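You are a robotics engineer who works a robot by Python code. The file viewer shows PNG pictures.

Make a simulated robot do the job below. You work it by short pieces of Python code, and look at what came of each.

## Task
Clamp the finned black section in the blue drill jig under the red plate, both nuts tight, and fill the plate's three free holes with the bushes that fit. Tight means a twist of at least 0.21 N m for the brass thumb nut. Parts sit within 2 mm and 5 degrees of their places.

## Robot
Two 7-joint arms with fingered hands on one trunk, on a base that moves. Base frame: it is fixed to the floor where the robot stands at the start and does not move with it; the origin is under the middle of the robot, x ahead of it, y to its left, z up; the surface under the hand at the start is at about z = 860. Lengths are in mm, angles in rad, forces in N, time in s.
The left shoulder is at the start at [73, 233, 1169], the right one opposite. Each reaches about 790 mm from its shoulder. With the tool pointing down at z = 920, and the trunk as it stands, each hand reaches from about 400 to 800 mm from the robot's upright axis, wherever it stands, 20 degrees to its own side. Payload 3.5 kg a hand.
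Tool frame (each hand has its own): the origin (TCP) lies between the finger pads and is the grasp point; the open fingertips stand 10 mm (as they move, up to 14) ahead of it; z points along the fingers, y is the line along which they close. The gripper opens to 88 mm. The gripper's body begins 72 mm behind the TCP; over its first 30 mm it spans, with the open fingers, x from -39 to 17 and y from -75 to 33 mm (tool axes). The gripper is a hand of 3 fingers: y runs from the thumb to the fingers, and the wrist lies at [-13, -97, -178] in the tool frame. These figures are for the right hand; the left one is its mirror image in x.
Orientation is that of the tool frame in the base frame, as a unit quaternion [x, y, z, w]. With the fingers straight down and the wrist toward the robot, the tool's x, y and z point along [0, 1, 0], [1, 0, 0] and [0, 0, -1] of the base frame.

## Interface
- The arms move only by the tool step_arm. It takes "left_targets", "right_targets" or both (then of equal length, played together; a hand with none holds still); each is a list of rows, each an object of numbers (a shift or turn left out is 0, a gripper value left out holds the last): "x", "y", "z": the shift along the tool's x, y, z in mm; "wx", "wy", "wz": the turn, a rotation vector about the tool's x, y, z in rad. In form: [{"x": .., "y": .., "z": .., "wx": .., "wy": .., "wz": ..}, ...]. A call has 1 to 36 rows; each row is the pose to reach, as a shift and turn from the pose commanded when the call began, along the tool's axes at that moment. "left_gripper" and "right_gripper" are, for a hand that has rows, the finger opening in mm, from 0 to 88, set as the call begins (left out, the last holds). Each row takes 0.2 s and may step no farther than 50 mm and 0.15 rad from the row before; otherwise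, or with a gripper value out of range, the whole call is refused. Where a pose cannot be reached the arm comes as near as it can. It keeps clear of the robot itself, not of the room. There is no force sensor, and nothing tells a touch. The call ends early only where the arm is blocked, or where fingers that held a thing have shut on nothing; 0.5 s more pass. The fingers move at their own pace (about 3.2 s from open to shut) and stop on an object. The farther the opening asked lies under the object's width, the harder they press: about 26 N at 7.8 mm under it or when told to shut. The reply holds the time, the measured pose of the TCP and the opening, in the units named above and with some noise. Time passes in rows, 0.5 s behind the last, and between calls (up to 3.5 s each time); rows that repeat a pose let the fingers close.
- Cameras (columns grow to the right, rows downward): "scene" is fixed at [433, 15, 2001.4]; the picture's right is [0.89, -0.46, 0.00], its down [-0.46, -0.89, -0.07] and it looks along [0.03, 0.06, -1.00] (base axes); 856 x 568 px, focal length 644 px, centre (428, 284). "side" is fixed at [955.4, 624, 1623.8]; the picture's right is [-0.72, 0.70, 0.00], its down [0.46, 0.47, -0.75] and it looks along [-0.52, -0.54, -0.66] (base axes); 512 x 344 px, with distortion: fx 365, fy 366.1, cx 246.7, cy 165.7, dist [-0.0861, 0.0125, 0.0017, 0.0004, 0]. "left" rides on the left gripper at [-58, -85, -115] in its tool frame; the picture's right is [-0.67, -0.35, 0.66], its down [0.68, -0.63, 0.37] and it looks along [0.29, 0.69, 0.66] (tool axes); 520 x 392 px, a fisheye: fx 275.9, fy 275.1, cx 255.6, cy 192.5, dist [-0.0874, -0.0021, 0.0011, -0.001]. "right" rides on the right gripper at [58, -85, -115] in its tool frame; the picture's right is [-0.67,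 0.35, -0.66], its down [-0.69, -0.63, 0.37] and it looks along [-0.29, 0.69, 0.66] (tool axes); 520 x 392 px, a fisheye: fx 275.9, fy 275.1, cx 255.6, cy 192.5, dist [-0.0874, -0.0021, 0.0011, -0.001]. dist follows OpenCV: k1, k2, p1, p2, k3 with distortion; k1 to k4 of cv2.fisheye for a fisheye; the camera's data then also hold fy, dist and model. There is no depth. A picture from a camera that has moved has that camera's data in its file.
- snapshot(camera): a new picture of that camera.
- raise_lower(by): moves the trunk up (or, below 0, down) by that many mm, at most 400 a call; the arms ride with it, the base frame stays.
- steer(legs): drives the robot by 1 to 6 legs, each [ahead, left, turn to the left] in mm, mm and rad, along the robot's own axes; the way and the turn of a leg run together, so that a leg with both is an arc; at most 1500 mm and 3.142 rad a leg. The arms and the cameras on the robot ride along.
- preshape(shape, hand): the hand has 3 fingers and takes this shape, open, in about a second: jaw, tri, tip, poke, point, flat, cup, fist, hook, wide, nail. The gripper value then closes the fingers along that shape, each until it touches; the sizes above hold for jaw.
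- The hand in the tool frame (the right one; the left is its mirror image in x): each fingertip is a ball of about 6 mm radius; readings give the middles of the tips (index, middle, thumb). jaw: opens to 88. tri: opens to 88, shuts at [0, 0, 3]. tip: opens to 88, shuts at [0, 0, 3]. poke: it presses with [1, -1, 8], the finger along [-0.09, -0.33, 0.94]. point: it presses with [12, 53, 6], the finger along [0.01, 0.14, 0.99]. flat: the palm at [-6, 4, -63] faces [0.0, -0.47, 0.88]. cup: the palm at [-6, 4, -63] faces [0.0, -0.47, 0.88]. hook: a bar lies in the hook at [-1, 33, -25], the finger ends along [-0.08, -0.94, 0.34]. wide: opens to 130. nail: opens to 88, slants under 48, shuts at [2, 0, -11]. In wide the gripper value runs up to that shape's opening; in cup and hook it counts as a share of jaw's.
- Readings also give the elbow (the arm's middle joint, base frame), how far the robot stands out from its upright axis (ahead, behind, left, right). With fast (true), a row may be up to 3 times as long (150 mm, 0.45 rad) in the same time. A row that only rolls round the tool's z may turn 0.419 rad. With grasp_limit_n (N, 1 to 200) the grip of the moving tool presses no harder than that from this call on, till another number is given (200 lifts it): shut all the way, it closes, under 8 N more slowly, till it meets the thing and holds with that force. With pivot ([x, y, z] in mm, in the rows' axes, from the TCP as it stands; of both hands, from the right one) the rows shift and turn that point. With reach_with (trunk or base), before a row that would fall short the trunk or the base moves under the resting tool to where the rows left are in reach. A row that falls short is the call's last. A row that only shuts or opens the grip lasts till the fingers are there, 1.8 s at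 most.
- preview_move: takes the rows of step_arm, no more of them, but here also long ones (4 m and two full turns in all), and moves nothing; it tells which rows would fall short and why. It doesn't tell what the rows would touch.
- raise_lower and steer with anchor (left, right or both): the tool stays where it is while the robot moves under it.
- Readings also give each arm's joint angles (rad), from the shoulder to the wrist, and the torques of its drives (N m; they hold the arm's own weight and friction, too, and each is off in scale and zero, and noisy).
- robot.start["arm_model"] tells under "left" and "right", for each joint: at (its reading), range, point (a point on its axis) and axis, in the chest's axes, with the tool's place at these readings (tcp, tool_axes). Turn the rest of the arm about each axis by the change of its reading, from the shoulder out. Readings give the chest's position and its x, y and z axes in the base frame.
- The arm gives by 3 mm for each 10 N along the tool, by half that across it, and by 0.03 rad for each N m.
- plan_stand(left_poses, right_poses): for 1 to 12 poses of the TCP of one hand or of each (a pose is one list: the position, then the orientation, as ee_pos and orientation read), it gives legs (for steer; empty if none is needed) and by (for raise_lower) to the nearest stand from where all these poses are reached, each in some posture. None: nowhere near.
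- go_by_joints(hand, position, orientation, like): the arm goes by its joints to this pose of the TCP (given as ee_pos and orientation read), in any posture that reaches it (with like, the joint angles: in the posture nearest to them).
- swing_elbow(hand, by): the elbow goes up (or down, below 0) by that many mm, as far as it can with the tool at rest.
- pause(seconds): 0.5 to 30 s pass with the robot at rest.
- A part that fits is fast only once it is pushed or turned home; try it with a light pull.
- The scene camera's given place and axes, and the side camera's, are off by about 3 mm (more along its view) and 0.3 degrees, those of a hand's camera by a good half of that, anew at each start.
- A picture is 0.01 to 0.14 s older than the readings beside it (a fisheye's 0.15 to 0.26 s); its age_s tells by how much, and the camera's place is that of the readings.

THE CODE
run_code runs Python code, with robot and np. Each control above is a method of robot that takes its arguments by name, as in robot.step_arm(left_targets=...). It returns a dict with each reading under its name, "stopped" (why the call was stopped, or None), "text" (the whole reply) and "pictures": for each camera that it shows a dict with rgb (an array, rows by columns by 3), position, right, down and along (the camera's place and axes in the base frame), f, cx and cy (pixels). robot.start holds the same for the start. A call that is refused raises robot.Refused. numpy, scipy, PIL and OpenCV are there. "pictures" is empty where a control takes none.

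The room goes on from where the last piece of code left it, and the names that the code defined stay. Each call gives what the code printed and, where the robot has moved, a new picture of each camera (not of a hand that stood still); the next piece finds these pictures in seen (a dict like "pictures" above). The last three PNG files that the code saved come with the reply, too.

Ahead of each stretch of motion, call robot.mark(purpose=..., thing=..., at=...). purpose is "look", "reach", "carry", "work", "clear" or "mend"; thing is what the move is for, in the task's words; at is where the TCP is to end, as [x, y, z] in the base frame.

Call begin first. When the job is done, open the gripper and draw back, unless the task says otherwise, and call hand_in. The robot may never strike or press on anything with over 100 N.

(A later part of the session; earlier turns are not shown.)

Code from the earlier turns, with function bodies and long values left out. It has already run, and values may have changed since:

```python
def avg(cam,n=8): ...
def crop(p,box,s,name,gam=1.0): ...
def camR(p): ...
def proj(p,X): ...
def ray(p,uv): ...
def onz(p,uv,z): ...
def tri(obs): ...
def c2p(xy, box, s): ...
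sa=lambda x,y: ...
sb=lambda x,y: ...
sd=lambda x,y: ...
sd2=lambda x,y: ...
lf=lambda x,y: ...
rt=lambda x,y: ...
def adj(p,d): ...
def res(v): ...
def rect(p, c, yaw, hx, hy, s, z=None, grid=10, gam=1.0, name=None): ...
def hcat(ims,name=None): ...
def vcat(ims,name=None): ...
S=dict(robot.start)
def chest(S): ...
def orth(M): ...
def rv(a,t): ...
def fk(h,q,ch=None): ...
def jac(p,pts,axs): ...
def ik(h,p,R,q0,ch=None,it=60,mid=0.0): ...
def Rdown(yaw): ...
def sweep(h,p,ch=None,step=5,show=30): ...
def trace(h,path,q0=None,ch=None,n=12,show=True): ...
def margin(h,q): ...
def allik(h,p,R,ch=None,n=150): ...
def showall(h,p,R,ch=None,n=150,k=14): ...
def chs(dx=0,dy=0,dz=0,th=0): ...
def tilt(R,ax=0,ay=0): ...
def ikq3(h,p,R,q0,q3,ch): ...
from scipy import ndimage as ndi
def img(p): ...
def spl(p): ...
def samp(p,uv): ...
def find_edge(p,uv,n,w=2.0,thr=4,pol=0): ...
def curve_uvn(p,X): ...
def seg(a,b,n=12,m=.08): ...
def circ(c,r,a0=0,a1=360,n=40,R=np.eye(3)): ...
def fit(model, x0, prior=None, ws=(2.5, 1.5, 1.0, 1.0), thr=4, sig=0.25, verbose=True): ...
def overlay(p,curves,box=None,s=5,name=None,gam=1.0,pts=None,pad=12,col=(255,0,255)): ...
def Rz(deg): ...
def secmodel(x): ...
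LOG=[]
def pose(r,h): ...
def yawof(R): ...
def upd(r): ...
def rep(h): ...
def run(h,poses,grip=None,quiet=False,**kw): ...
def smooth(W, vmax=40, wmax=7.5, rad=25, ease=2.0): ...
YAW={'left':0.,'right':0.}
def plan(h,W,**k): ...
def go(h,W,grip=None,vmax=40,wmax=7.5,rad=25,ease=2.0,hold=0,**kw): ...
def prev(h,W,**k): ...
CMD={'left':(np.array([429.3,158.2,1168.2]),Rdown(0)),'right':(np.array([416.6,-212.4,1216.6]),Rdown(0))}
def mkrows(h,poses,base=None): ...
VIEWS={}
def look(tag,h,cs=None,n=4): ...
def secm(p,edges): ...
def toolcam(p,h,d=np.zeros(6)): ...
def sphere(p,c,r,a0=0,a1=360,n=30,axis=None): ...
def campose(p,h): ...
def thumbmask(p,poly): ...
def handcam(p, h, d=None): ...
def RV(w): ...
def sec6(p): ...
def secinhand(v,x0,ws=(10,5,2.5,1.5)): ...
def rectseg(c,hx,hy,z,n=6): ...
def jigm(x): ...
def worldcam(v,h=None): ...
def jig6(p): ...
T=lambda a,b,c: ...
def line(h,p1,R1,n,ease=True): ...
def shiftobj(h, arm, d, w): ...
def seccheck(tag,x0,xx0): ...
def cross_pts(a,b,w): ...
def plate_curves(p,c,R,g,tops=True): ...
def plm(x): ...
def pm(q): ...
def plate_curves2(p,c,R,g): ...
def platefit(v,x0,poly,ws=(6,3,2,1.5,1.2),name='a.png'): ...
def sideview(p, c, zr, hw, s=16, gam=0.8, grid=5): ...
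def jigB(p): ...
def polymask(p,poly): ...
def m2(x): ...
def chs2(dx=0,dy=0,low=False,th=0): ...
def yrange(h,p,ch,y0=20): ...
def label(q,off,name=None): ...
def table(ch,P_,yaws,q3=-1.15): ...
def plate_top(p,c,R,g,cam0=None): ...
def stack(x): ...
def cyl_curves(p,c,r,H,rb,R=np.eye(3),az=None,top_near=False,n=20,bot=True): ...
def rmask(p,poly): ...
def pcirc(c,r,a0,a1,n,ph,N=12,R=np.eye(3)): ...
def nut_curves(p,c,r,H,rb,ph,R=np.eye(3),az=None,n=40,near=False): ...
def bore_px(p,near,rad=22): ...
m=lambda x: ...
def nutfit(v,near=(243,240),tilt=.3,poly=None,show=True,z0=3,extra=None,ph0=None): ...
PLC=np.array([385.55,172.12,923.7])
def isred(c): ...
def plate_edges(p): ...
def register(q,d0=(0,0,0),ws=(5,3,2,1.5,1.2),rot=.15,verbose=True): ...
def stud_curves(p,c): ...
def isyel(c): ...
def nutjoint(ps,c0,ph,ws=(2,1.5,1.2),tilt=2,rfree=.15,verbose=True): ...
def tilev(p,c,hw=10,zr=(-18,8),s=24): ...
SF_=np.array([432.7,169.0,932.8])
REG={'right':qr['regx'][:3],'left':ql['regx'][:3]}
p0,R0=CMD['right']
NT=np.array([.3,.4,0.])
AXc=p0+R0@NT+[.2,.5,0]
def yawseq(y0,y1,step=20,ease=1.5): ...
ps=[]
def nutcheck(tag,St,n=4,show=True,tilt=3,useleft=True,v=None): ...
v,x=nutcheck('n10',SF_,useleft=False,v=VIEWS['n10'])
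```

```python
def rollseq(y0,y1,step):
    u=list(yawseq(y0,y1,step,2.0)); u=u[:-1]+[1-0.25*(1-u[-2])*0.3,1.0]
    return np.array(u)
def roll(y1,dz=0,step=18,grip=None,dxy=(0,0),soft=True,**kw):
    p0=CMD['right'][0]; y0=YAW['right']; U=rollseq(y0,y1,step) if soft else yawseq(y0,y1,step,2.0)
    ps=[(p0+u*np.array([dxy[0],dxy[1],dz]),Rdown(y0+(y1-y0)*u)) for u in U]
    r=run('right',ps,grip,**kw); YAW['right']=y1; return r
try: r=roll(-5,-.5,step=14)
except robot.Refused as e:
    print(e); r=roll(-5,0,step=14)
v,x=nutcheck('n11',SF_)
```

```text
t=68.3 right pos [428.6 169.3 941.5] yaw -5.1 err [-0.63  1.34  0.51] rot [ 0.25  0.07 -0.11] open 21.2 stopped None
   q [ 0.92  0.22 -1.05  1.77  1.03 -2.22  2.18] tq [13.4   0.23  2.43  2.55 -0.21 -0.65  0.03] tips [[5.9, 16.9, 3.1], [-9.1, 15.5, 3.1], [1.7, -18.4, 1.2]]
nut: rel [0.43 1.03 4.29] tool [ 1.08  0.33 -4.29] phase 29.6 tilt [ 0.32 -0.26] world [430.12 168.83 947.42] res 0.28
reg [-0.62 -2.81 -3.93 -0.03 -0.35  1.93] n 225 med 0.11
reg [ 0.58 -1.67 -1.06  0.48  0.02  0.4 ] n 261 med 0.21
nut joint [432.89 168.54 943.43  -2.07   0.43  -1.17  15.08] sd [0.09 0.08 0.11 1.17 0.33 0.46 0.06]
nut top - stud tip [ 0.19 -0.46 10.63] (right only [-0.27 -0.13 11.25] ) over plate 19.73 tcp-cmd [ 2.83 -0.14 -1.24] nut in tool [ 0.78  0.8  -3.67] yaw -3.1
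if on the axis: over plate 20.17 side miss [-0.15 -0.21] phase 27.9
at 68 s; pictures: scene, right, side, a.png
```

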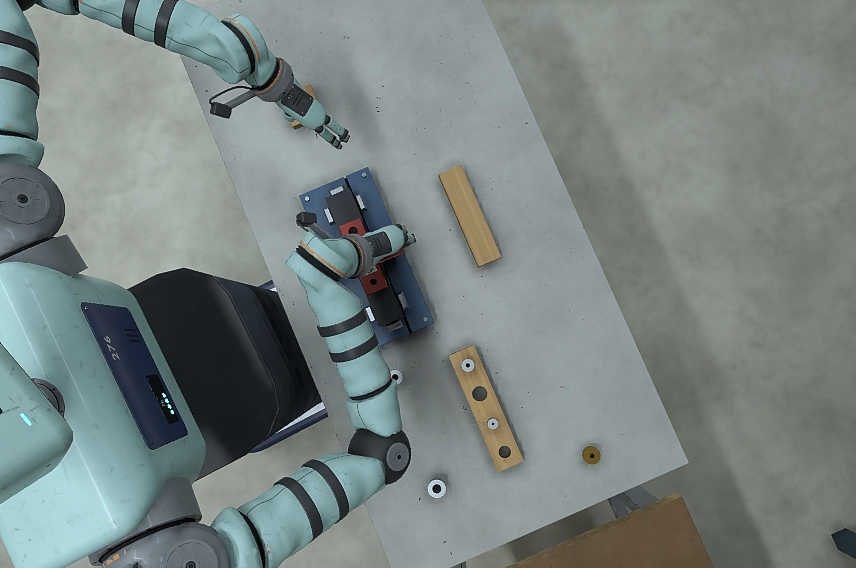

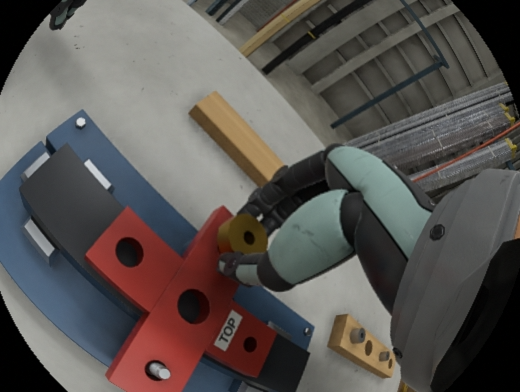

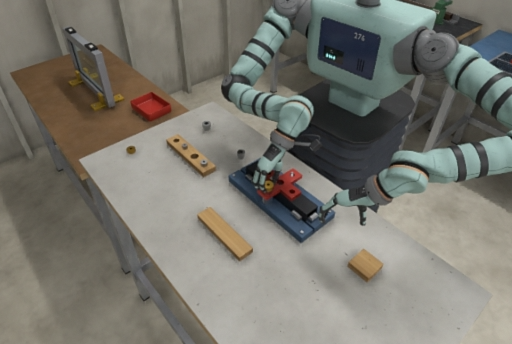

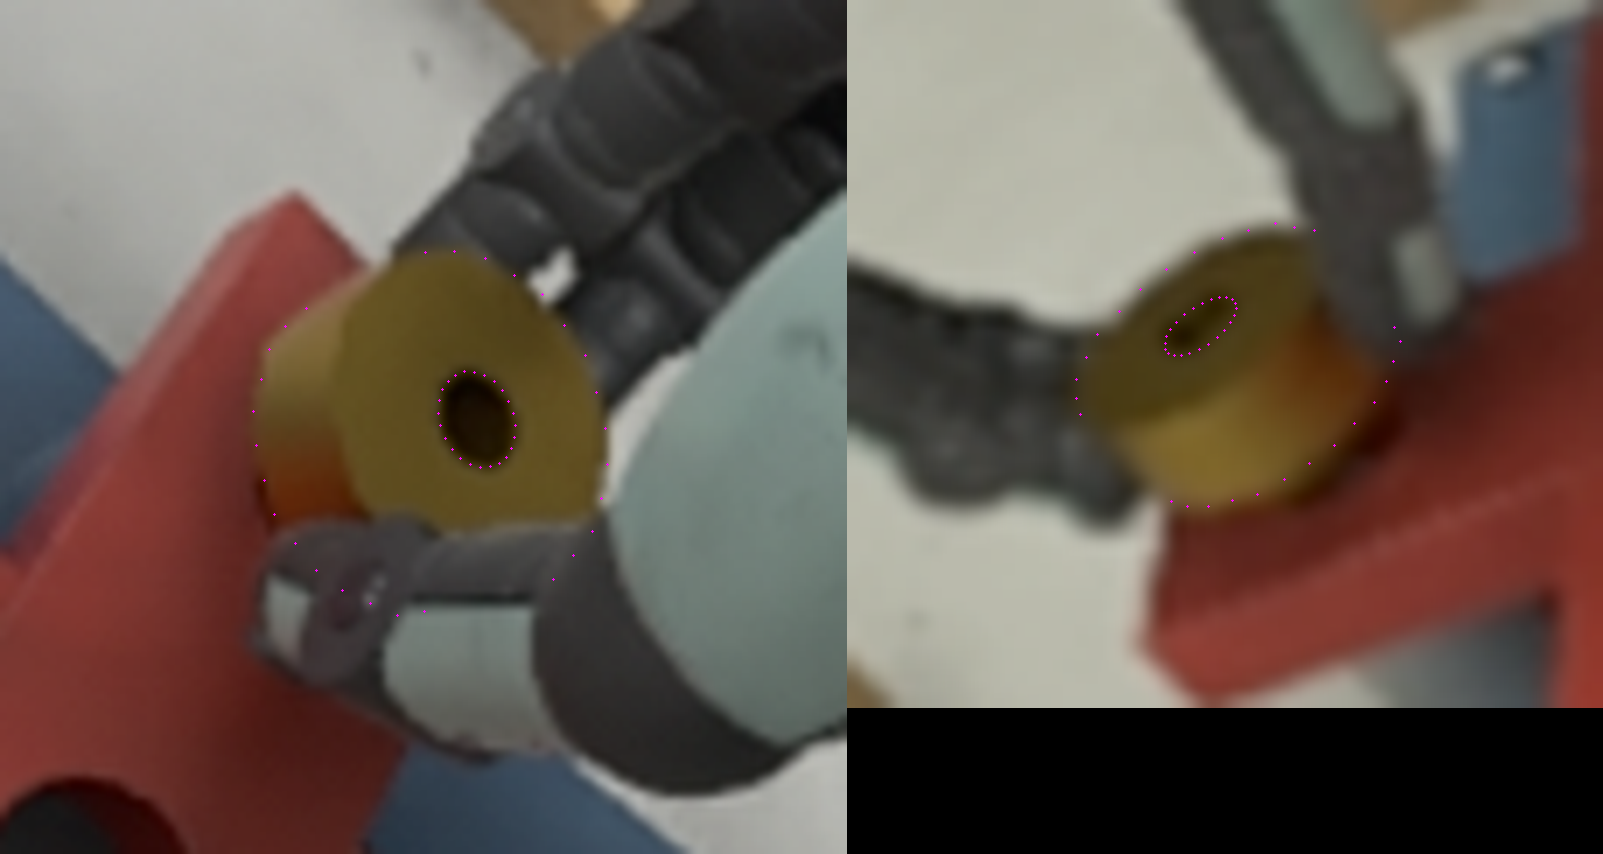

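```python
r=run('right',[CMD['right']],grip=38)
r=roll(175,2.2,step=21)
v,x=nutcheck('n12',SF_,tilt=1)
```

```text
t=69.5 right pos [428.7 167.9 941.6] yaw -4.9 err [-0.53 -0.06  0.61] rot [0.17 0.15 0.06] open 37.0 stopped None
   q [ 0.92  0.22 -1.05  1.77  1.03 -2.22  2.18] tq [15.37 -0.94  2.76  3.33 -0.41 -0.25  0.08] tips [[4.9, 25.7, 2.9], [-8.7, 25.7, 3.1], [0.0, -26.8, 2.8]]
t=72.3 right pos [430.  168.2 943.7] yaw 175.1 err [0.77 0.24 0.51] rot [-0.07  0.25  0.06] open 37.7 stopped None
   q [ 1.36  0.06 -1.16  0.71  2.61 -2.28 -1.32] tq [19.7   3.85  2.01  1.66  0.23  0.11  0.14] tips [[4.9, 25.7, 2.9], [-8.7, 25.7, 3.1], [0.0, -26.8, 2.8]]
nut: rel [0.27 0.54 4.12] tool [-0.56 -0.2  -4.13] phase 28.2 tilt [0.41 0.39] world [429.86 168.03 947.74] res 0.24
reg [ 2.81  1.02 -3.22  0.01 -0.05  0.14] n 169 med 0.12
reg [ 2.15 -0.46 -0.52  0.42  0.26  0.23] n 261 med 0.21
nut joint [432.23 169.14 943.89  -1.93   0.35   0.52  15.04] sd [0.06 0.05 0.05 0.84 0.35 0.39 0.04]
nut top - stud tip [-0.47  0.14 11.09] (right only [-0.09 -0.13 11.66] ) over plate 20.19 tcp-cmd [ 3.11  0.37 -2.86] nut in tool [-0.8   0.2  -3.56] yaw 175.2
if on the axis: over plate 20.67 side miss [-0.12 -0.14] phase 28.1
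at 72 s; pictures: scene, right, side, a.png
```

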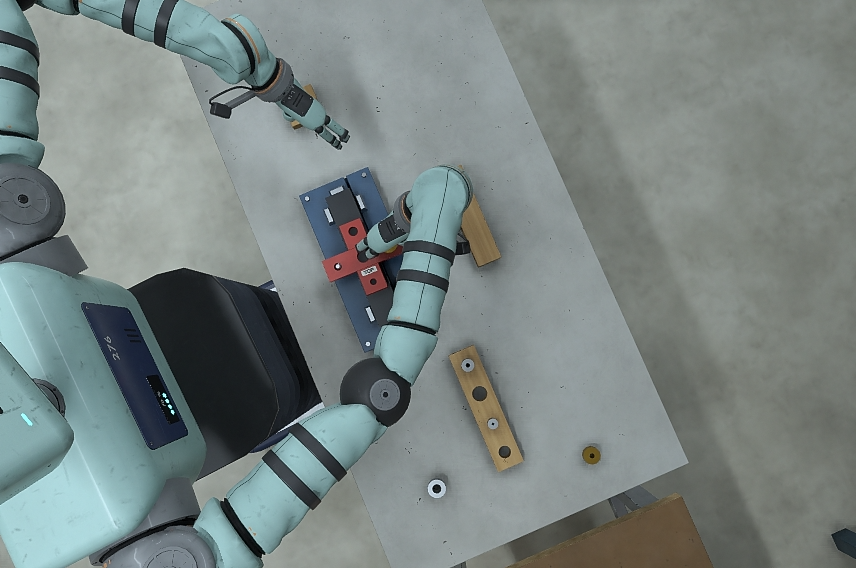

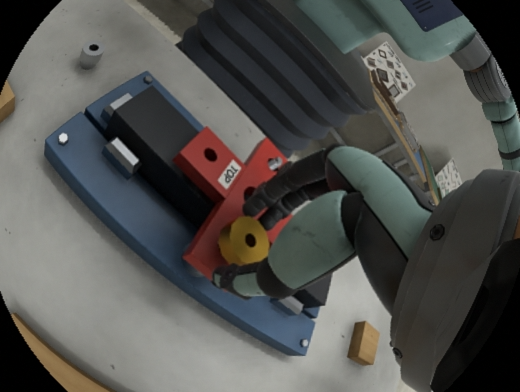

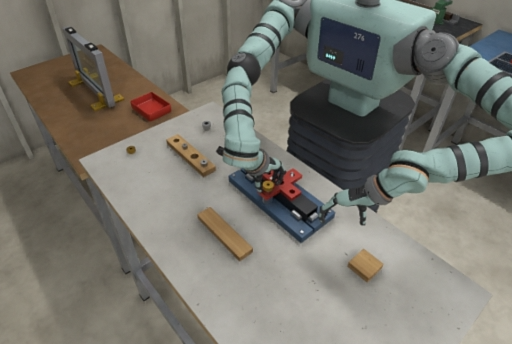

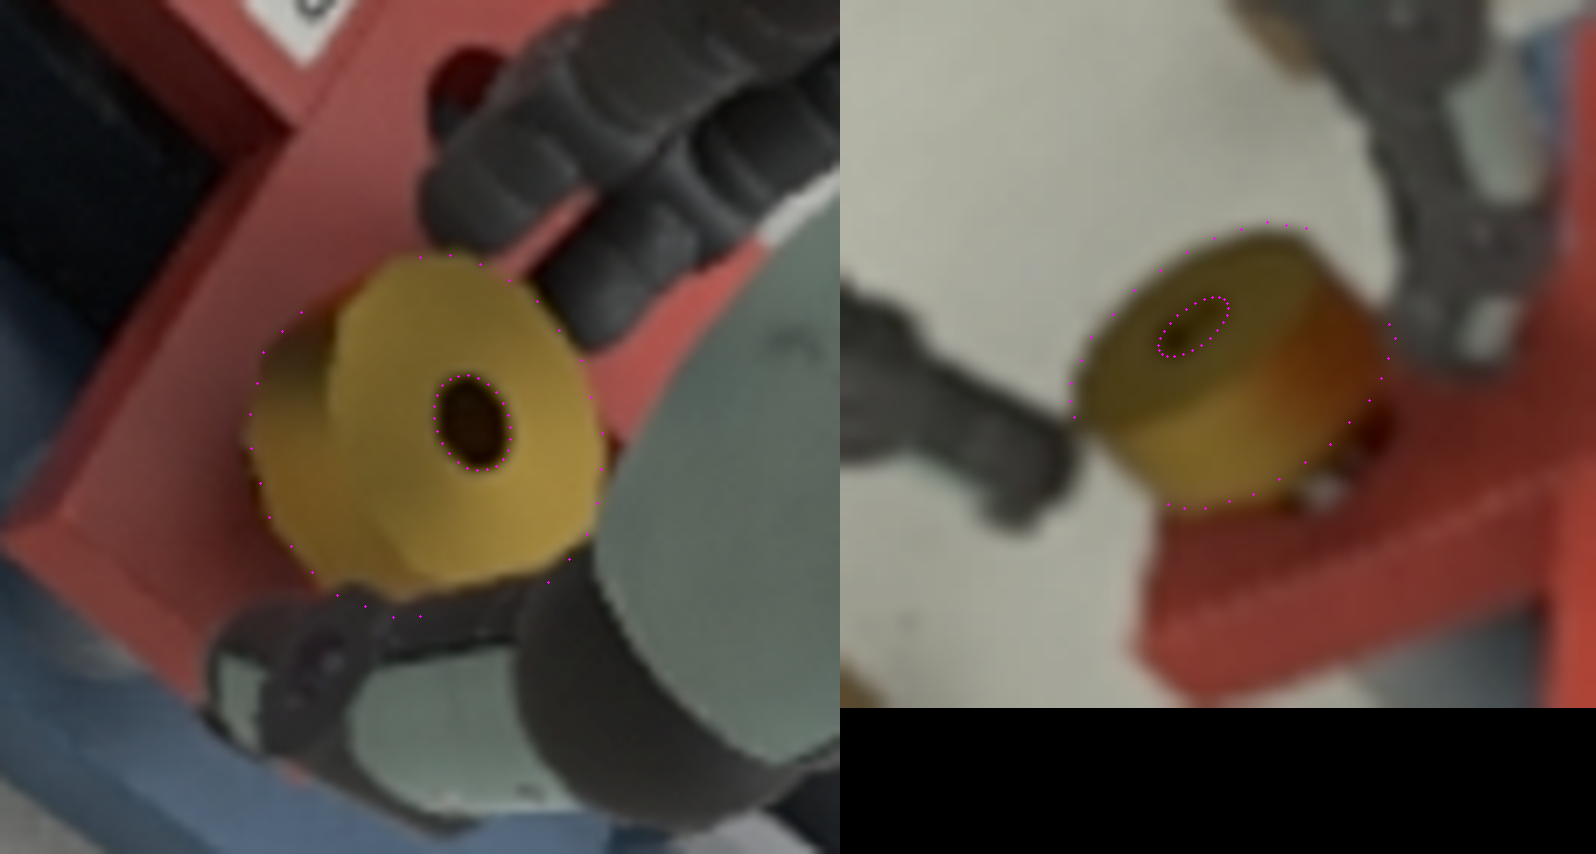

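```python
r=run('right',[CMD['right']],grip=0)
r=roll(-5,-1.2,step=21)
v,x=nutcheck('n13',SF_,tilt=1)
```

```text
t=74.0 right pos [429.7 168.3 943.4] yaw 175.1 err [0.47 0.34 0.21] rot [-0.07  0.25  0.06] open 22.5 stopped None
   q [ 1.36  0.06 -1.16  0.71  2.6  -2.28 -1.32] tq [20.26  3.31  2.14  1.46  0.28 -0.19  0.11] tips [[4.8, 15.6, 3.4], [-8.8, 15.4, 2.5], [0.2, -18.7, 2.6]]
t=76.6 right pos [429.4 168.9 943. ] yaw -4.8 err [0.17 0.94 1.01] rot [0.08 0.08 0.22] open 19.8 stopped None
   q [ 1.02  0.28 -1.15  1.78  1.11 -2.17  2.27] tq [14.6   2.06  3.39  2.76 -0.32 -0.74 -0.03] tips [[4.4, 17.7, 4.0], [-8.8, 15.4, 2.5], [1.5, -17.6, 3.3]]
nut: rel [0.66 0.63 3.14] tool [ 0.69  0.59 -3.14] phase 26.6 tilt [ 0.8  -1.43] world [429.46 168.82 946.53] res 0.28
reg [-0.33 -4.59 -3.35  0.11 -0.07  2.86] n 228 med 0.11
reg [ 1.07 -2.26  0.77  0.59  0.03  0.4 ] n 263 med 0.19
nut joint [432.67 168.75 943.02  -1.37   0.92  -1.96  15.01] sd [0.1  0.08 0.11 1.14 0.36 0.45 0.06]
nut top - stud tip [-0.03 -0.25 10.22] (right only [-0.16 -0.2  10.36] ) over plate 19.32 tcp-cmd [ 2.69  0.19 -1.97] nut in tool [ 0.64  0.72 -3.  ] yaw -1.9
if on the axis: over plate 19.46 side miss [-0.13 -0.18] phase 28.6
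at 77 s; pictures: scene, right, side, a.png
```

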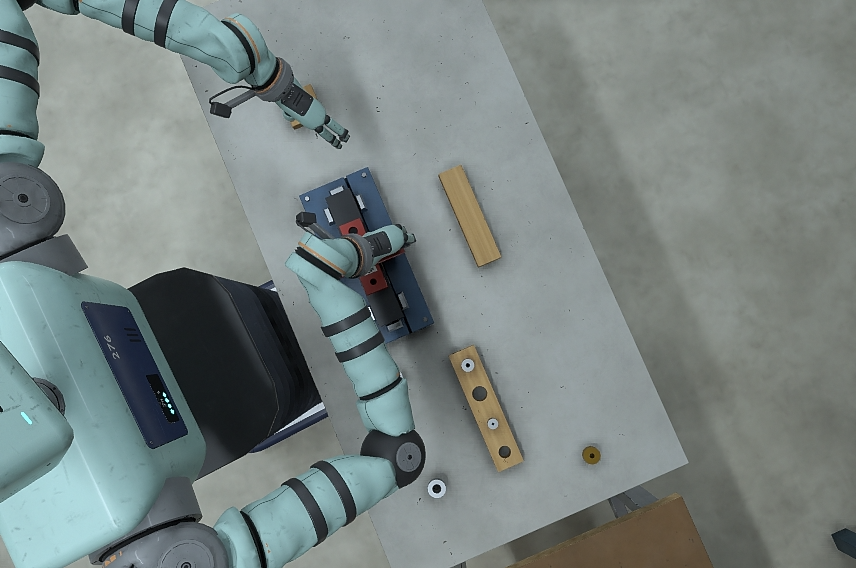

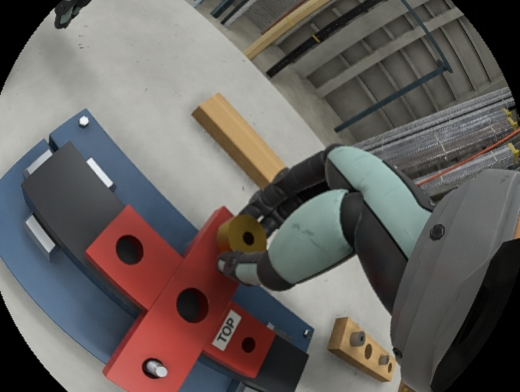

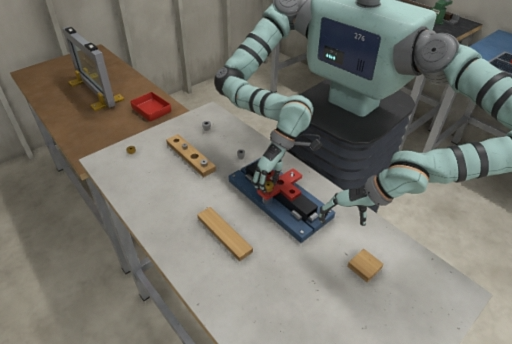

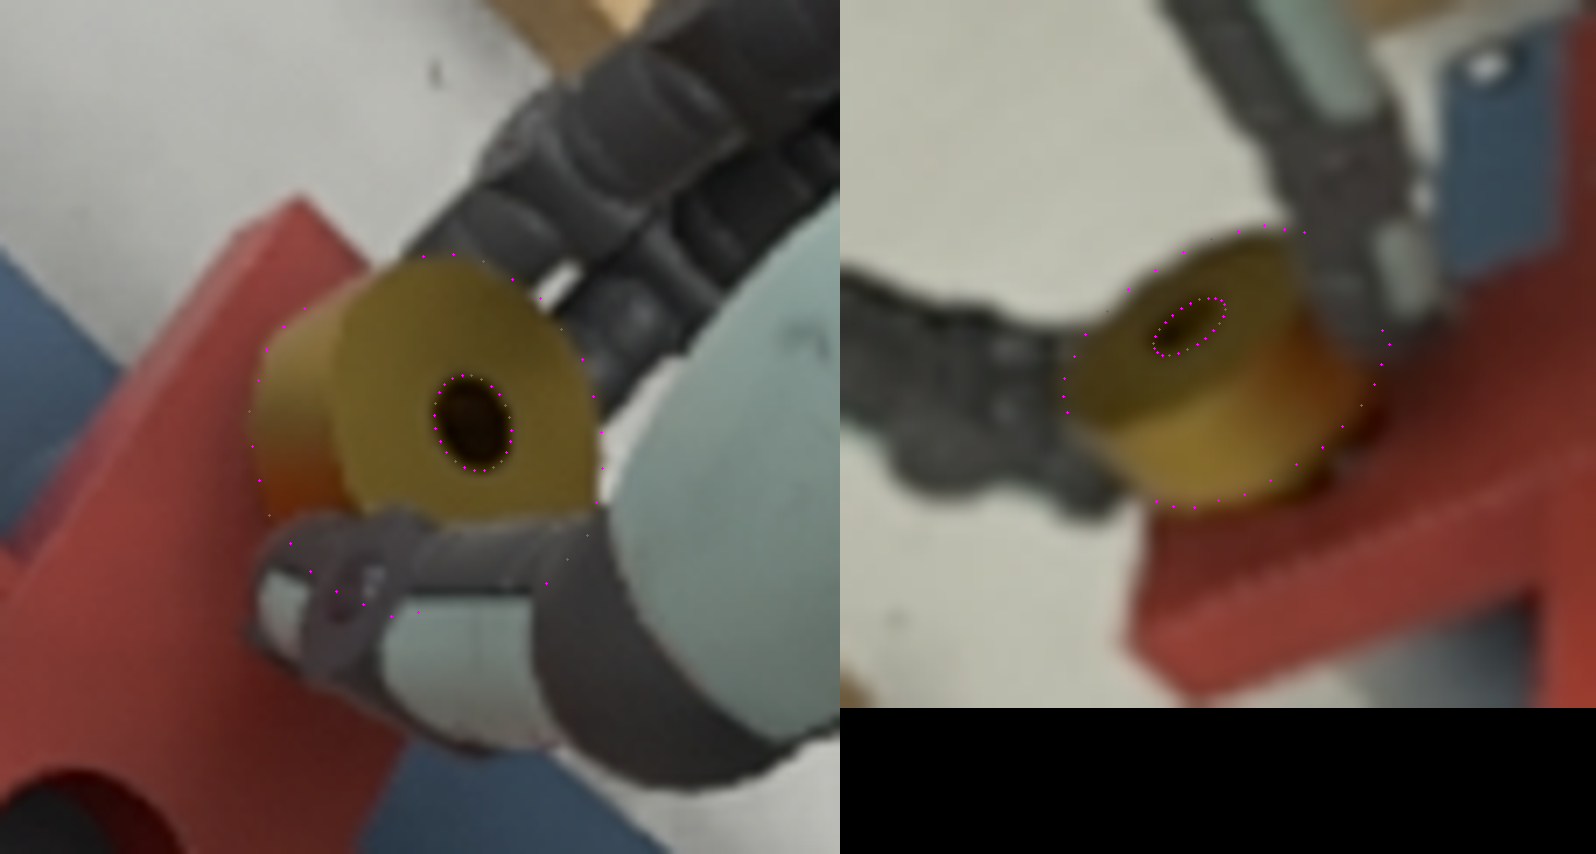

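```python
import io,contextlib
def quiet(f,*a,**k):
    with contextlib.redirect_stdout(io.StringIO()): return f(*a,**k)
def brief(tag,St,show=False):
    v,x=quiet(nutcheck,tag,St,3,show,1); Rt=RV(v['qr']['regx'][3:])@campose(v['right'],'right')[1]
    v['nt']=Rt.T@(np.r_[St[:2],PLC[2]+v['hax']]-v['tcp'])
    print(tag,'t',S['time'],'h %.2f / %.2f'%(v['hax'],x[2]-PLC[2]),'phase %.1f'%(x[3]%30),'yaw %.1f'%yawof(Rt),'nut in tool',v['nt'],'tilt',x[4:6],'open',S['right_opening'],'q',np.array(S['right_joint angles']))
    return v
p0=CMD['right'][0]
print(robot.preview_move(right_targets=mkrows('right',[(p0,Rdown(y)) for y in list(np.linspace(5,185,12))+list(np.linspace(170,-15,12))]))['text'].split('\n')[0])
YA,YB=185.,-15.
def stroke(tag,St,up=0.,feed=.72,force=14,ya=None,yb=None):
    r=run('right',[CMD['right']],grip=37,quiet=True)
    r=roll(YA if ya is None else ya,up,step=22,quiet=True); assert not r['stopped']
    v=brief(tag,St,True)
    assert np.abs(v['nt'][:2]).max()<2.2 and -6<v['nt'][2]<-1
    r=run('right',[CMD['right']],grip=0,quiet=True,grasp_limit_n=force)
    r=roll(YB if yb is None else yb,-feed,step=22,quiet=True,soft=False); assert not r['stopped']
    print('   end: tips',S['right_fingertips'],'tq',S['right_joint torques'][4:],'q',S['right_joint angles'][4:])
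    return v
for i in range(3): v=stroke('f%d'%i,SF_,up=.7 if i==0 else 0)
```

```text
every row is in reach
f0 t 80.6 h 20.36 / 19.69 phase 25.3 yaw -176.1 nut in tool [-0.55 -0.51 -2.66] tilt [0.38 0.15] open 35.6 q [ 1.41  0.01 -1.21  0.63  2.65 -2.37 -1.43]
   end: tips [[5.0, 16.9, 4.6], [-9.2, 14.4, 3.1], [0.7, -18.0, 1.9]] tq [-0.73, -1.04, 0.0] q [1.26, -2.297, 2.566]
f1 t 89.5 h 19.40 / 19.10 phase 8.7 yaw -174.7 nut in tool [-0.61  0.   -2.57] tilt [0.52 0.92] open 35.7 q [ 1.42  0.01 -1.25  0.63  2.68 -2.35 -1.45]
   end: tips [[5.0, 16.3, 2.8], [-9.8, 16.5, 2.6], [1.7, -18.5, 1.5]] tq [0.58, -1.21, -0.14] q [1.299, -2.204, 2.597]
f2 t 97.8 h 18.93 / 18.34 phase 18.2 yaw -175.8 nut in tool [-0.66 -0.93 -2.31] tilt [1.2  0.21] open 37.1 q [ 1.42  0.01 -1.27  0.62  2.69 -2.33 -1.48]
   end: tips [[5.3, 16.9, 3.5], [-10.3, 14.7, 2.9], [0.6, -16.1, 2.1]] tq [-0.15, -1.09, -0.05] q [1.344, -2.122, 2.646]
at 102 s; pictures: scene, right, side, a.png
```

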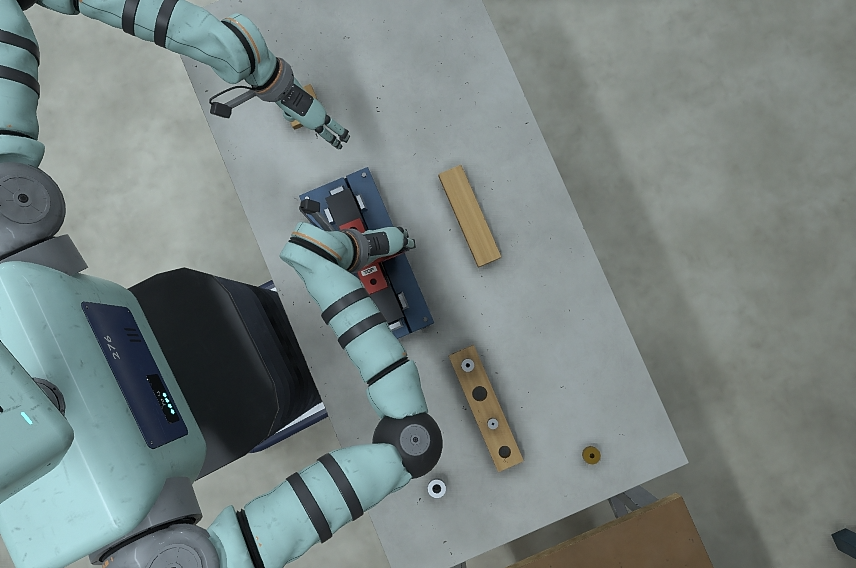

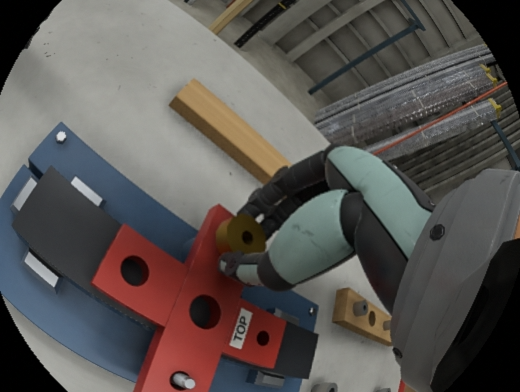

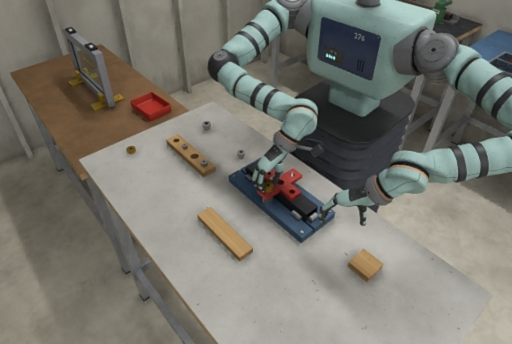

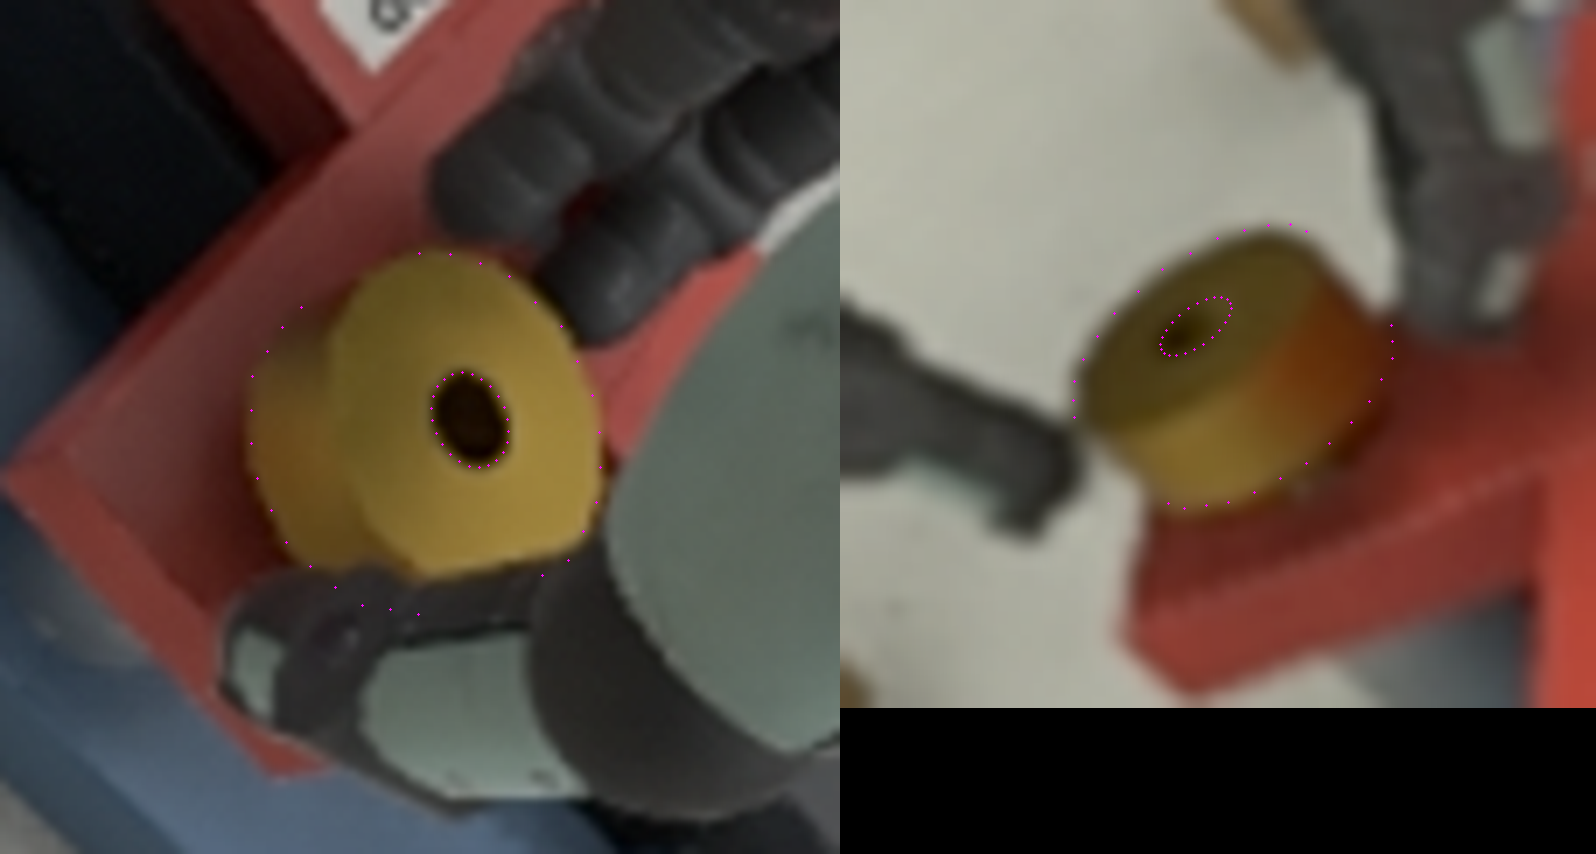

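```python
for i in range(3,6): v=stroke('f%d'%i,SF_,up=-.3 if i==3 else 0,feed=.7)
v=brief('f5e',SF_,True)
```

```text
f3 t 106.3 h 18.22 / 17.60 phase 29.6 yaw -176.0 nut in tool [-0.35 -0.19 -2.27] tilt [0.9  0.39] open 34.6 q [ 1.44  0.02 -1.31  0.63  2.71 -2.31 -1.49]
   end: tips [[6.2, 14.9, 3.3], [-8.6, 14.7, 2.7], [2.5, -19.5, 3.2]] tq [0.43, -1.27, -0.14] q [1.318, -2.171, 2.621]
f4 t 114.7 h 17.46 / 16.98 phase 4.6 yaw -176.6 nut in tool [-0.43 -0.8  -2.91] tilt [0.48 0.7 ] open 35.8 q [ 1.43  0.01 -1.29  0.62  2.7  -2.32 -1.49]
   end: tips [[4.8, 15.9, 4.0], [-8.6, 14.7, 3.1], [2.7, -18.4, 1.0]] tq [-0.39, -1.03, 0.0] q [1.279, -2.222, 2.588]
f5 t 123.1 h 16.74 / 16.41 phase 13.2 yaw -174.9 nut in tool [-1.4  -0.31 -3.9 ] tilt [1.14 0.89] open 37.2 q [ 1.42  0.   -1.27  0.61  2.68 -2.33 -1.48]
   end: tips [[4.3, 15.8, 4.3], [-8.9, 12.0, 0.3], [-6.6, -15.1, 1.6]] tq [-0.74, 1.32, 0.6] q [1.325, -2.126, 2.621]
Traceback (most recent call last):
  File "code65", line 4, in quiet
    with contextlib.redirect_stdout(io.StringIO()): return f(*a,**k)
                                                           ~^^^^^^^^
  File "code61", line 6, in nutcheck
    v=v or look(tag,'right',['right','left'],n); xn=nutfit(v,tilt=tilt,show=False)
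                                                    ~~~~~~^^^^^^^^^^^^^^^^^^^^^^^^
  File "code48", line 5, in nutfit
    q=worldcam(v,'right'); pt,Rt=campose(v['right'],'right'); b=bore_px(q,near,30)
                                                                ~~~~~~~^^^^^^^^^^^
  File "code45", line 8, in bore_px
    return best[0]
           ~~~~^^^
TypeError: 'NoneType' object is not subscriptable
at 127 s; pictures: scene, right, side, a.png
```

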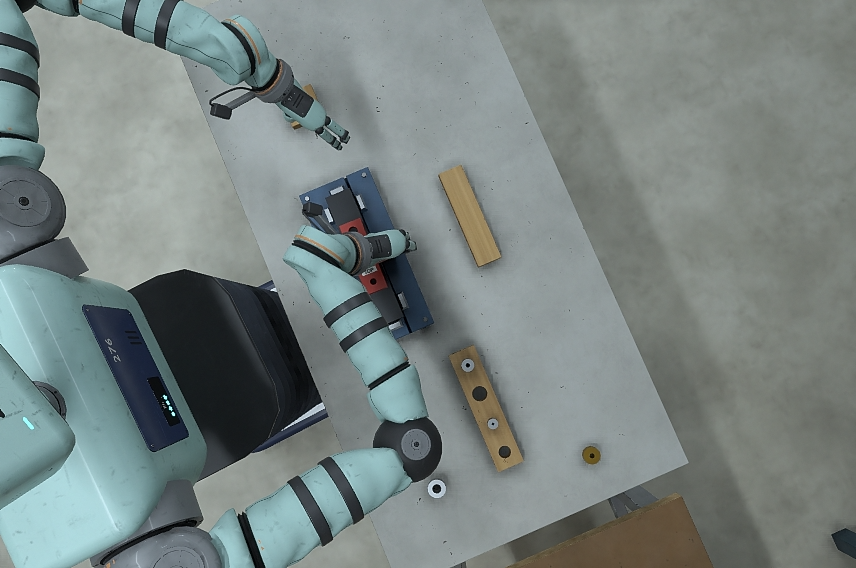

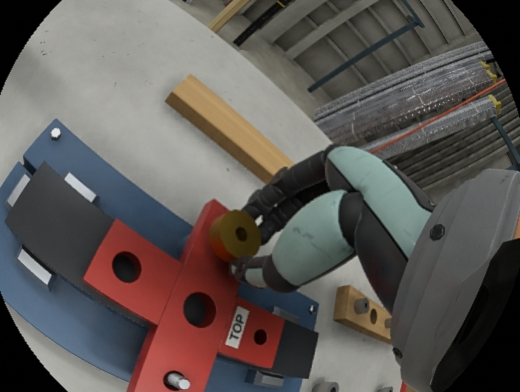

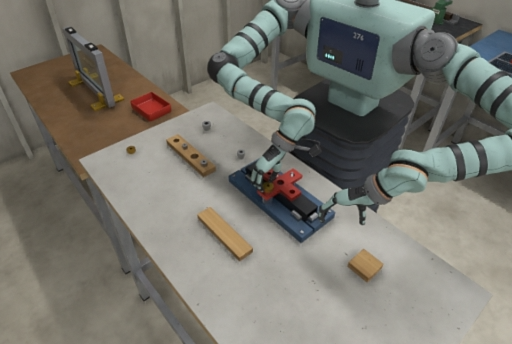

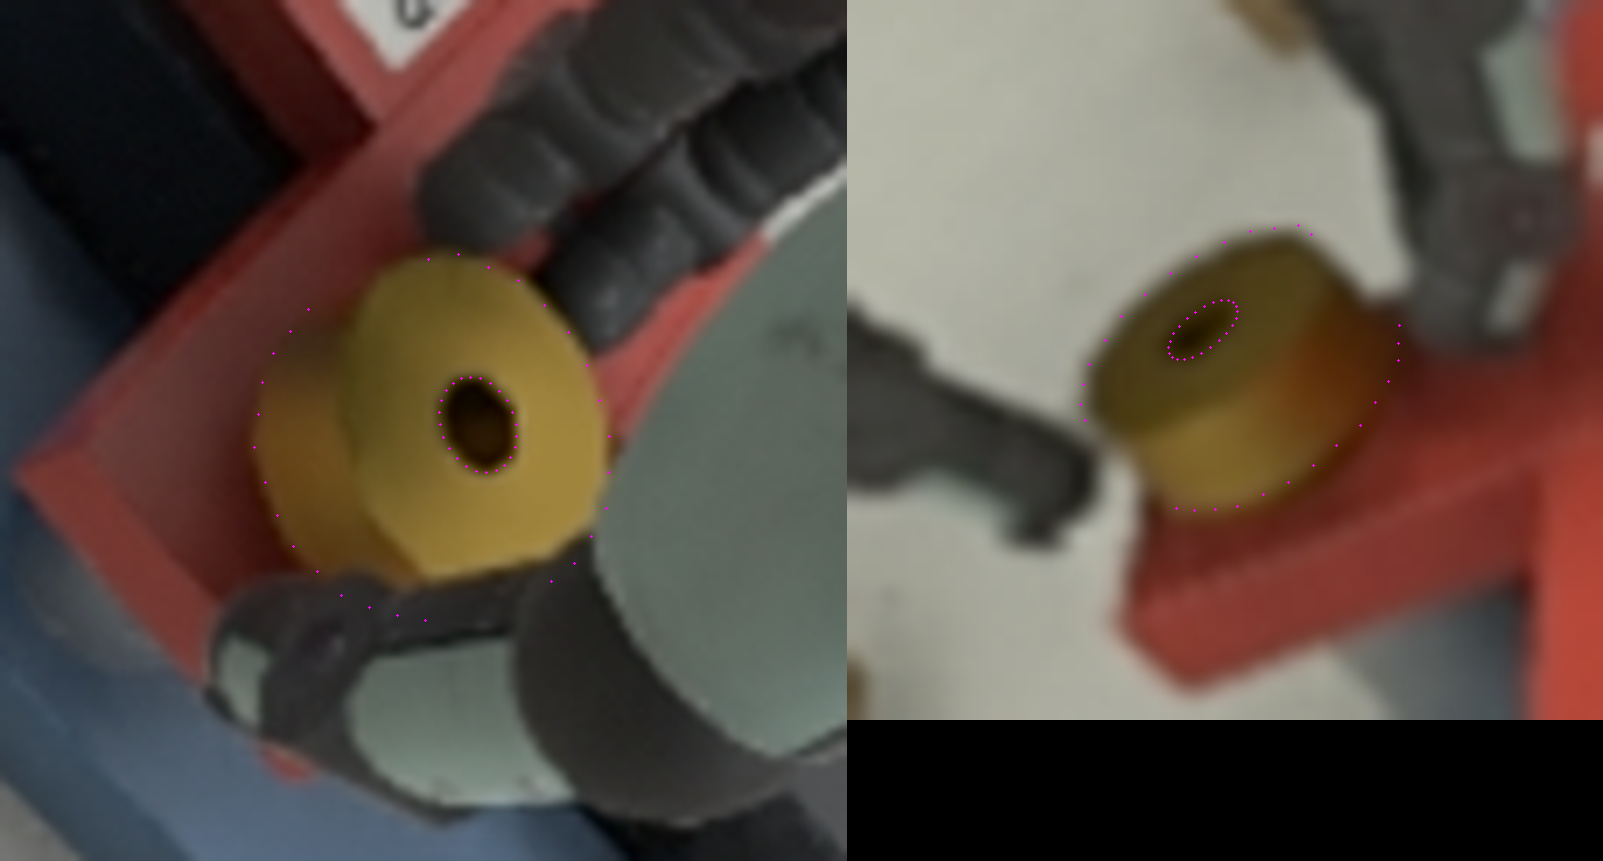

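```python
ends=[l for l in LOG if 'right_joint angles' in l and abs(yawof(pose(l,'right')[1])+15)<4 and l['time']>80]
for l in ends: print(l['time'],l['right_ee_pos'],round(yawof(pose(l,'right')[1]),1),l['right_opening'],np.array(l['right_joint torques']))
def wrench(l,l0,cen=None):
    p,R,pts,axs=fk('right',l['right_joint angles'],chest(l)); c=p if cen is None else p+R@cen
    J=jac(c,pts,axs); J[:3]/=1000; dt=np.array(l['right_joint torques'])-l0; sg=np.array([.7,.7,.4,.4,.15,.15,.04])
    Aw=J.T/sg[:,None]; Aw=np.vstack([Aw,np.diag([0,0,0,1/.1,1/.1,0])]); w=np.linalg.lstsq(Aw,np.r_[dt/sg,np.zeros(6)],rcond=None)[0]
    return np.r_[R.T@w[:3],R.T@w[3:]],np.sqrt(np.diag(np.linalg.inv(Aw.T@Aw)))
t0=np.mean([l['right_joint torques'] for l in ends if l['right_opening']>30],0); print(t0)
for l in ends: print(wrench(l,t0,np.array([4,0,0]) if l is ends[-1] else None))
def bore_px(p,near,rad=22):
    a=ndi.gaussian_filter(img(p),(.6,.6,0)); y=isyel(a)&(a[...,0]>35); g=a[...,0]
    best=None
    for u in range(int(near[0]-rad),int(near[0]+rad)):
        for w in range(int(near[1]-rad),int(near[1]+rad)):
            ring=[(w+int(round(10*np.sin(t))),u+int(round(8.5*np.cos(t)))) for t in np.linspace(0,6.28,12,endpoint=False)]
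            if sum(y[i] for i in ring)<11: continue
            sc=np.median([g[i] for i in ring])/(g[w-3:w+4,u-3:u+4].mean()+3)
            if best is None or sc>best[0]: best=(sc,np.array([u,w],float))
    return best[1]
v=brief('f5e',SF_,True); print(v['qr']['regx'],v['ql']['regx'],v['nut'])
```

```text
85.1 [429.2, 168.8, 943.2] -15.1 20.0 [15.8   3.7   3.81  2.42 -0.73 -1.04  0.  ]
86.4 [429.3, 167.0, 941.8] -15.0 35.8 [15.96  0.95  3.57  2.28 -0.46 -0.35  0.08]
93.8 [429.2, 170.7, 941.9] -14.7 23.0 [13.94  4.89  1.9   1.8   0.58 -1.21 -0.14]
94.9 [428.6, 167.2, 940.5] -14.6 36.7 [16.99  0.83  3.42  2.17 -0.43 -0.37  0.1 ]
102.1 [429.3, 169.1, 940.8] -15.0 20.0 [16.64  4.7   3.22  1.24 -0.15 -1.09 -0.05]
103.4 [429.0, 168.5, 940.7] -15.0 34.2 [16.71  2.54  3.9   1.61 -0.45 -0.39  0.05]
110.6 [430.8, 168.6, 940.1] -15.0 18.5 [15.5   4.25  2.8   2.08  0.43 -1.27 -0.14]
111.9 [428.0, 167.2, 941.0] -15.0 35.8 [16.48  1.54  3.63  1.77 -0.42 -0.28  0.08]
118.7 [429.5, 168.2, 937.9] -14.9 18.5 [15.75  2.84  3.16  1.88 -0.39 -1.03  0.  ]
120.1 [429.6, 167.8, 939.1] -14.8 37.6 [16.07  1.26  3.85  2.51 -0.48 -0.3   0.09]
127.4 [430.9, 163.6, 937.5] -14.8 18.6 [19.12 -5.26  5.5   3.09 -0.74  1.32  0.6 ]
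[16.44  1.42  3.67  2.07 -0.45 -0.34  0.08]
(array([-5.03, -0.01, -3.01, -0.04,  0.03,  0.03]), array([1.29, 1.24, 1.34, 0.1 , 0.09, 0.09]))
(array([ 0.03, -0.39, -0.04, -0.03, -0.  ,  0.  ]), array([1.29, 1.24, 1.33, 0.1 , 0.09, 0.09]))
(array([-12.03,  -3.13,  -1.23,  -0.  ,   0.01,   0.19]), array([1.19, 1.19, 1.34, 0.1 , 0.09, 0.09]))
(array([ 0.07, -0.43, -0.3 , -0.03, -0.01,  0.03]), array([1.19, 1.19, 1.34, 0.1 , 0.09, 0.09]))
(array([-6.9 ,  0.59, -2.29,  0.05, -0.  ,  0.07]), array([1.11, 1.15, 1.35, 0.1 , 0.09, 0.09]))
(array([-0.63,  0.85, -0.12,  0.05,  0.  , -0.02]), array([1.12, 1.15, 1.35, 0.1 , 0.09, 0.09]))
(array([-11.19,  -3.13,  -4.15,   0.02,  -0.  ,   0.15]), array([1.16, 1.17, 1.35, 0.1 , 0.09, 0.09]))
(array([ 0.37,  0.46,  0.78,  0.02, -0.  , -0.01]), array([1.16, 1.17, 1.35, 0.1 , 0.09, 0.09]))
(array([-5.16, -0.35, -1.63, -0.04, -0.  ,  0.08]), array([1.21, 1.2 , 1.34, 0.1 , 0.09, 0.09]))
(array([ 0.03, -0.6 , -0.69, -0.01,  0.01,  0.  ]), array([1.22, 1.2 , 1.34, 0.1 , 0.09, 0.09]))
(array([13.74, -2.04,  1.41, -0.  , -0.05,  0.23]), array([1.13, 1.16, 1.35, 0.1 , 0.09, 0.09]))
f5e t 127.4 h 15.89 / 15.91 phase 6.9 yaw -12.8 nut in tool [ 6.65 -0.84 -3.72] tilt [ 0.5  -1.14] open 18.6 q [ 1.25  0.31 -1.38  1.72  1.32 -2.13  2.62]
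[-1.03 -3.49 -3.02  0.35 -0.01  2.02] [ 2.23 -1.97  0.44  0.46 -0.03  0.38] [432.37 168.69 939.61  36.87   0.5   -1.14  15.01]
at 127 s; pictures: a.png
```

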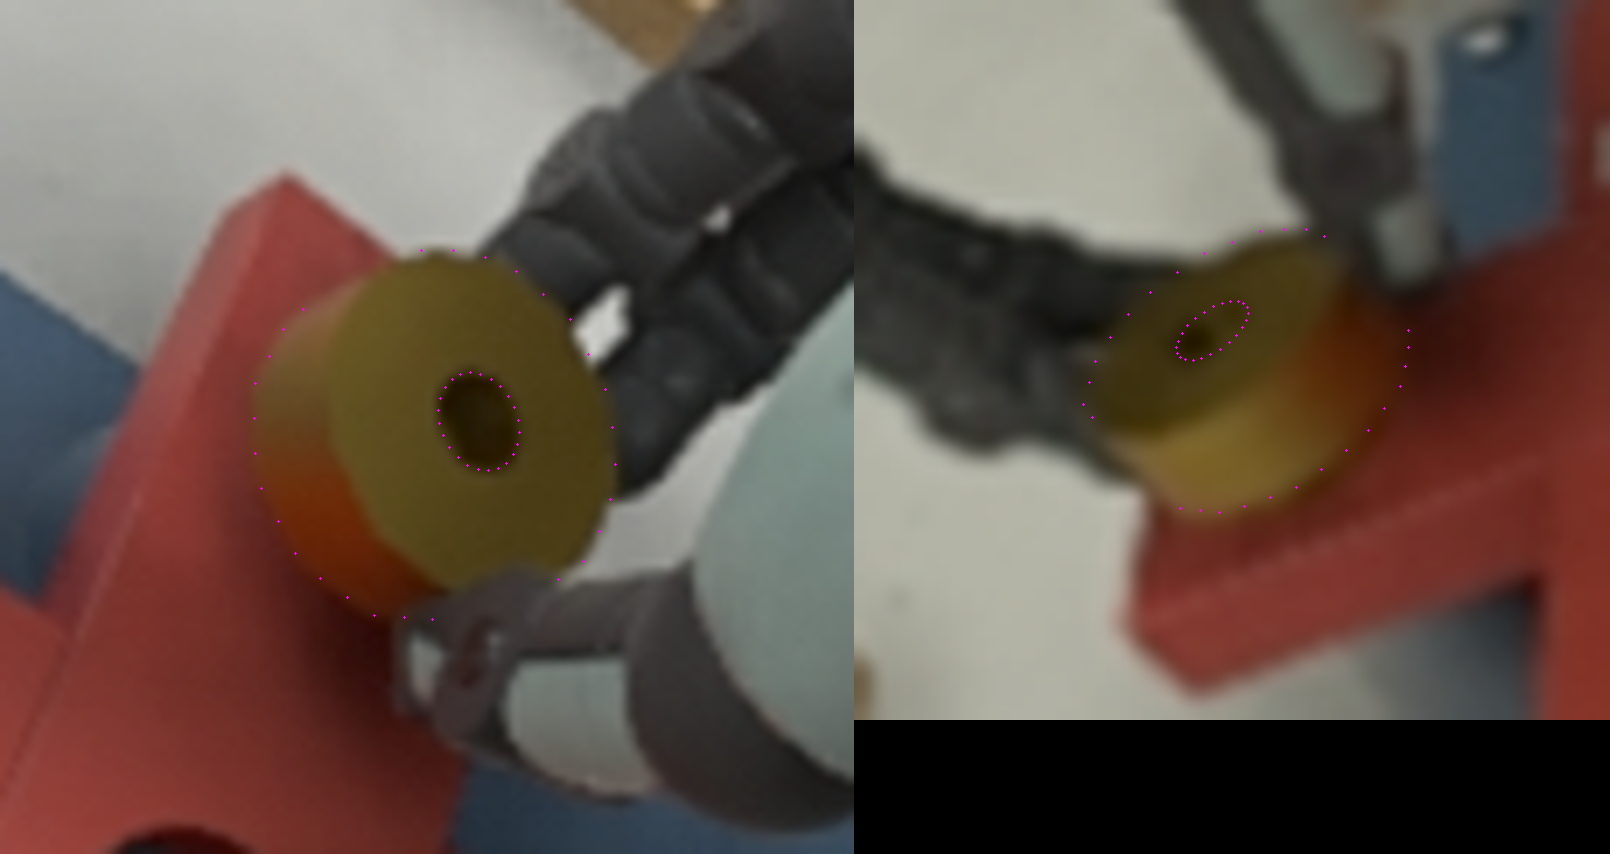

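```python
r=run('right',[CMD['right']],grip=37,quiet=True)
r=roll(70,.3,step=22,quiet=True)
v=brief('ft0',SF_,True); tq0=np.array(S['right_joint torques'])
r=run('right',[CMD['right']],grip=0,grasp_limit_n=200)
v=brief('ft1',SF_,True)
r=roll(45,0,step=6)
v=brief('ft2',SF_,True); print(wrench(LOG[-1],tq0,v['nt']))
```

```text
ft0 t 130.4 h 15.78 / 16.07 phase 4.7 yaw 70.2 nut in tool [ 0.38  2.6  -2.2 ] tilt [1.11 0.34] open 36.5 q [ 1.32  0.63 -1.47  1.73  1.38 -0.8   0.47]
t=131.9 right pos [428.9 167.1 938. ] yaw 70.2 err [-0.33 -0.86 -0.43] rot [ 0.11 -0.02  0.19] open 20.5 stopped None
   q [ 1.32  0.62 -1.47  1.73  1.38 -0.8   0.47] tq [19.47  4.23  4.94  0.9  -0.12  0.58  0.12] tips [[2.8, 18.1, 2.9], [-9.2, 16.8, 3.5], [-2.2, -15.4, 1.8]]
ft1 t 131.9 h 15.67 / 15.95 phase 6.0 yaw 70.2 nut in tool [-0.    2.94 -2.52] tilt [ 1.19 -0.67] open 20.5 q [ 1.32  0.62 -1.47  1.73  1.38 -0.8   0.47]
t=134.0 right pos [427.9 168.7 938.9] yaw 45.8 err [-1.33  0.74  0.47] rot [0.26 0.02 0.84] open 18.7 stopped None
   q [ 1.27  0.59 -1.43  1.84  1.05 -1.09  1.23] tq [18.72  8.52  4.78  0.01 -0.74 -0.8   0.27] tips [[6.1, 17.6, 3.4], [-10.0, 18.3, 3.2], [-5.8, -15.1, 2.7]]
ft2 t 134.0 h 15.39 / 15.78 phase 1.5 yaw 46.2 nut in tool [-0.59  1.89 -2.78] tilt [1.14 0.15] open 18.7 q [ 1.27  0.59 -1.43  1.84  1.05 -1.09  1.23]
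(array([-5.91, -3.39, -4.21, -0.06, -0.04,  0.4 ]), array([1.02, 1.37, 1.41, 0.1 , 0.1 , 0.08]))
at 134 s; pictures: scene, right, side, a.png
```

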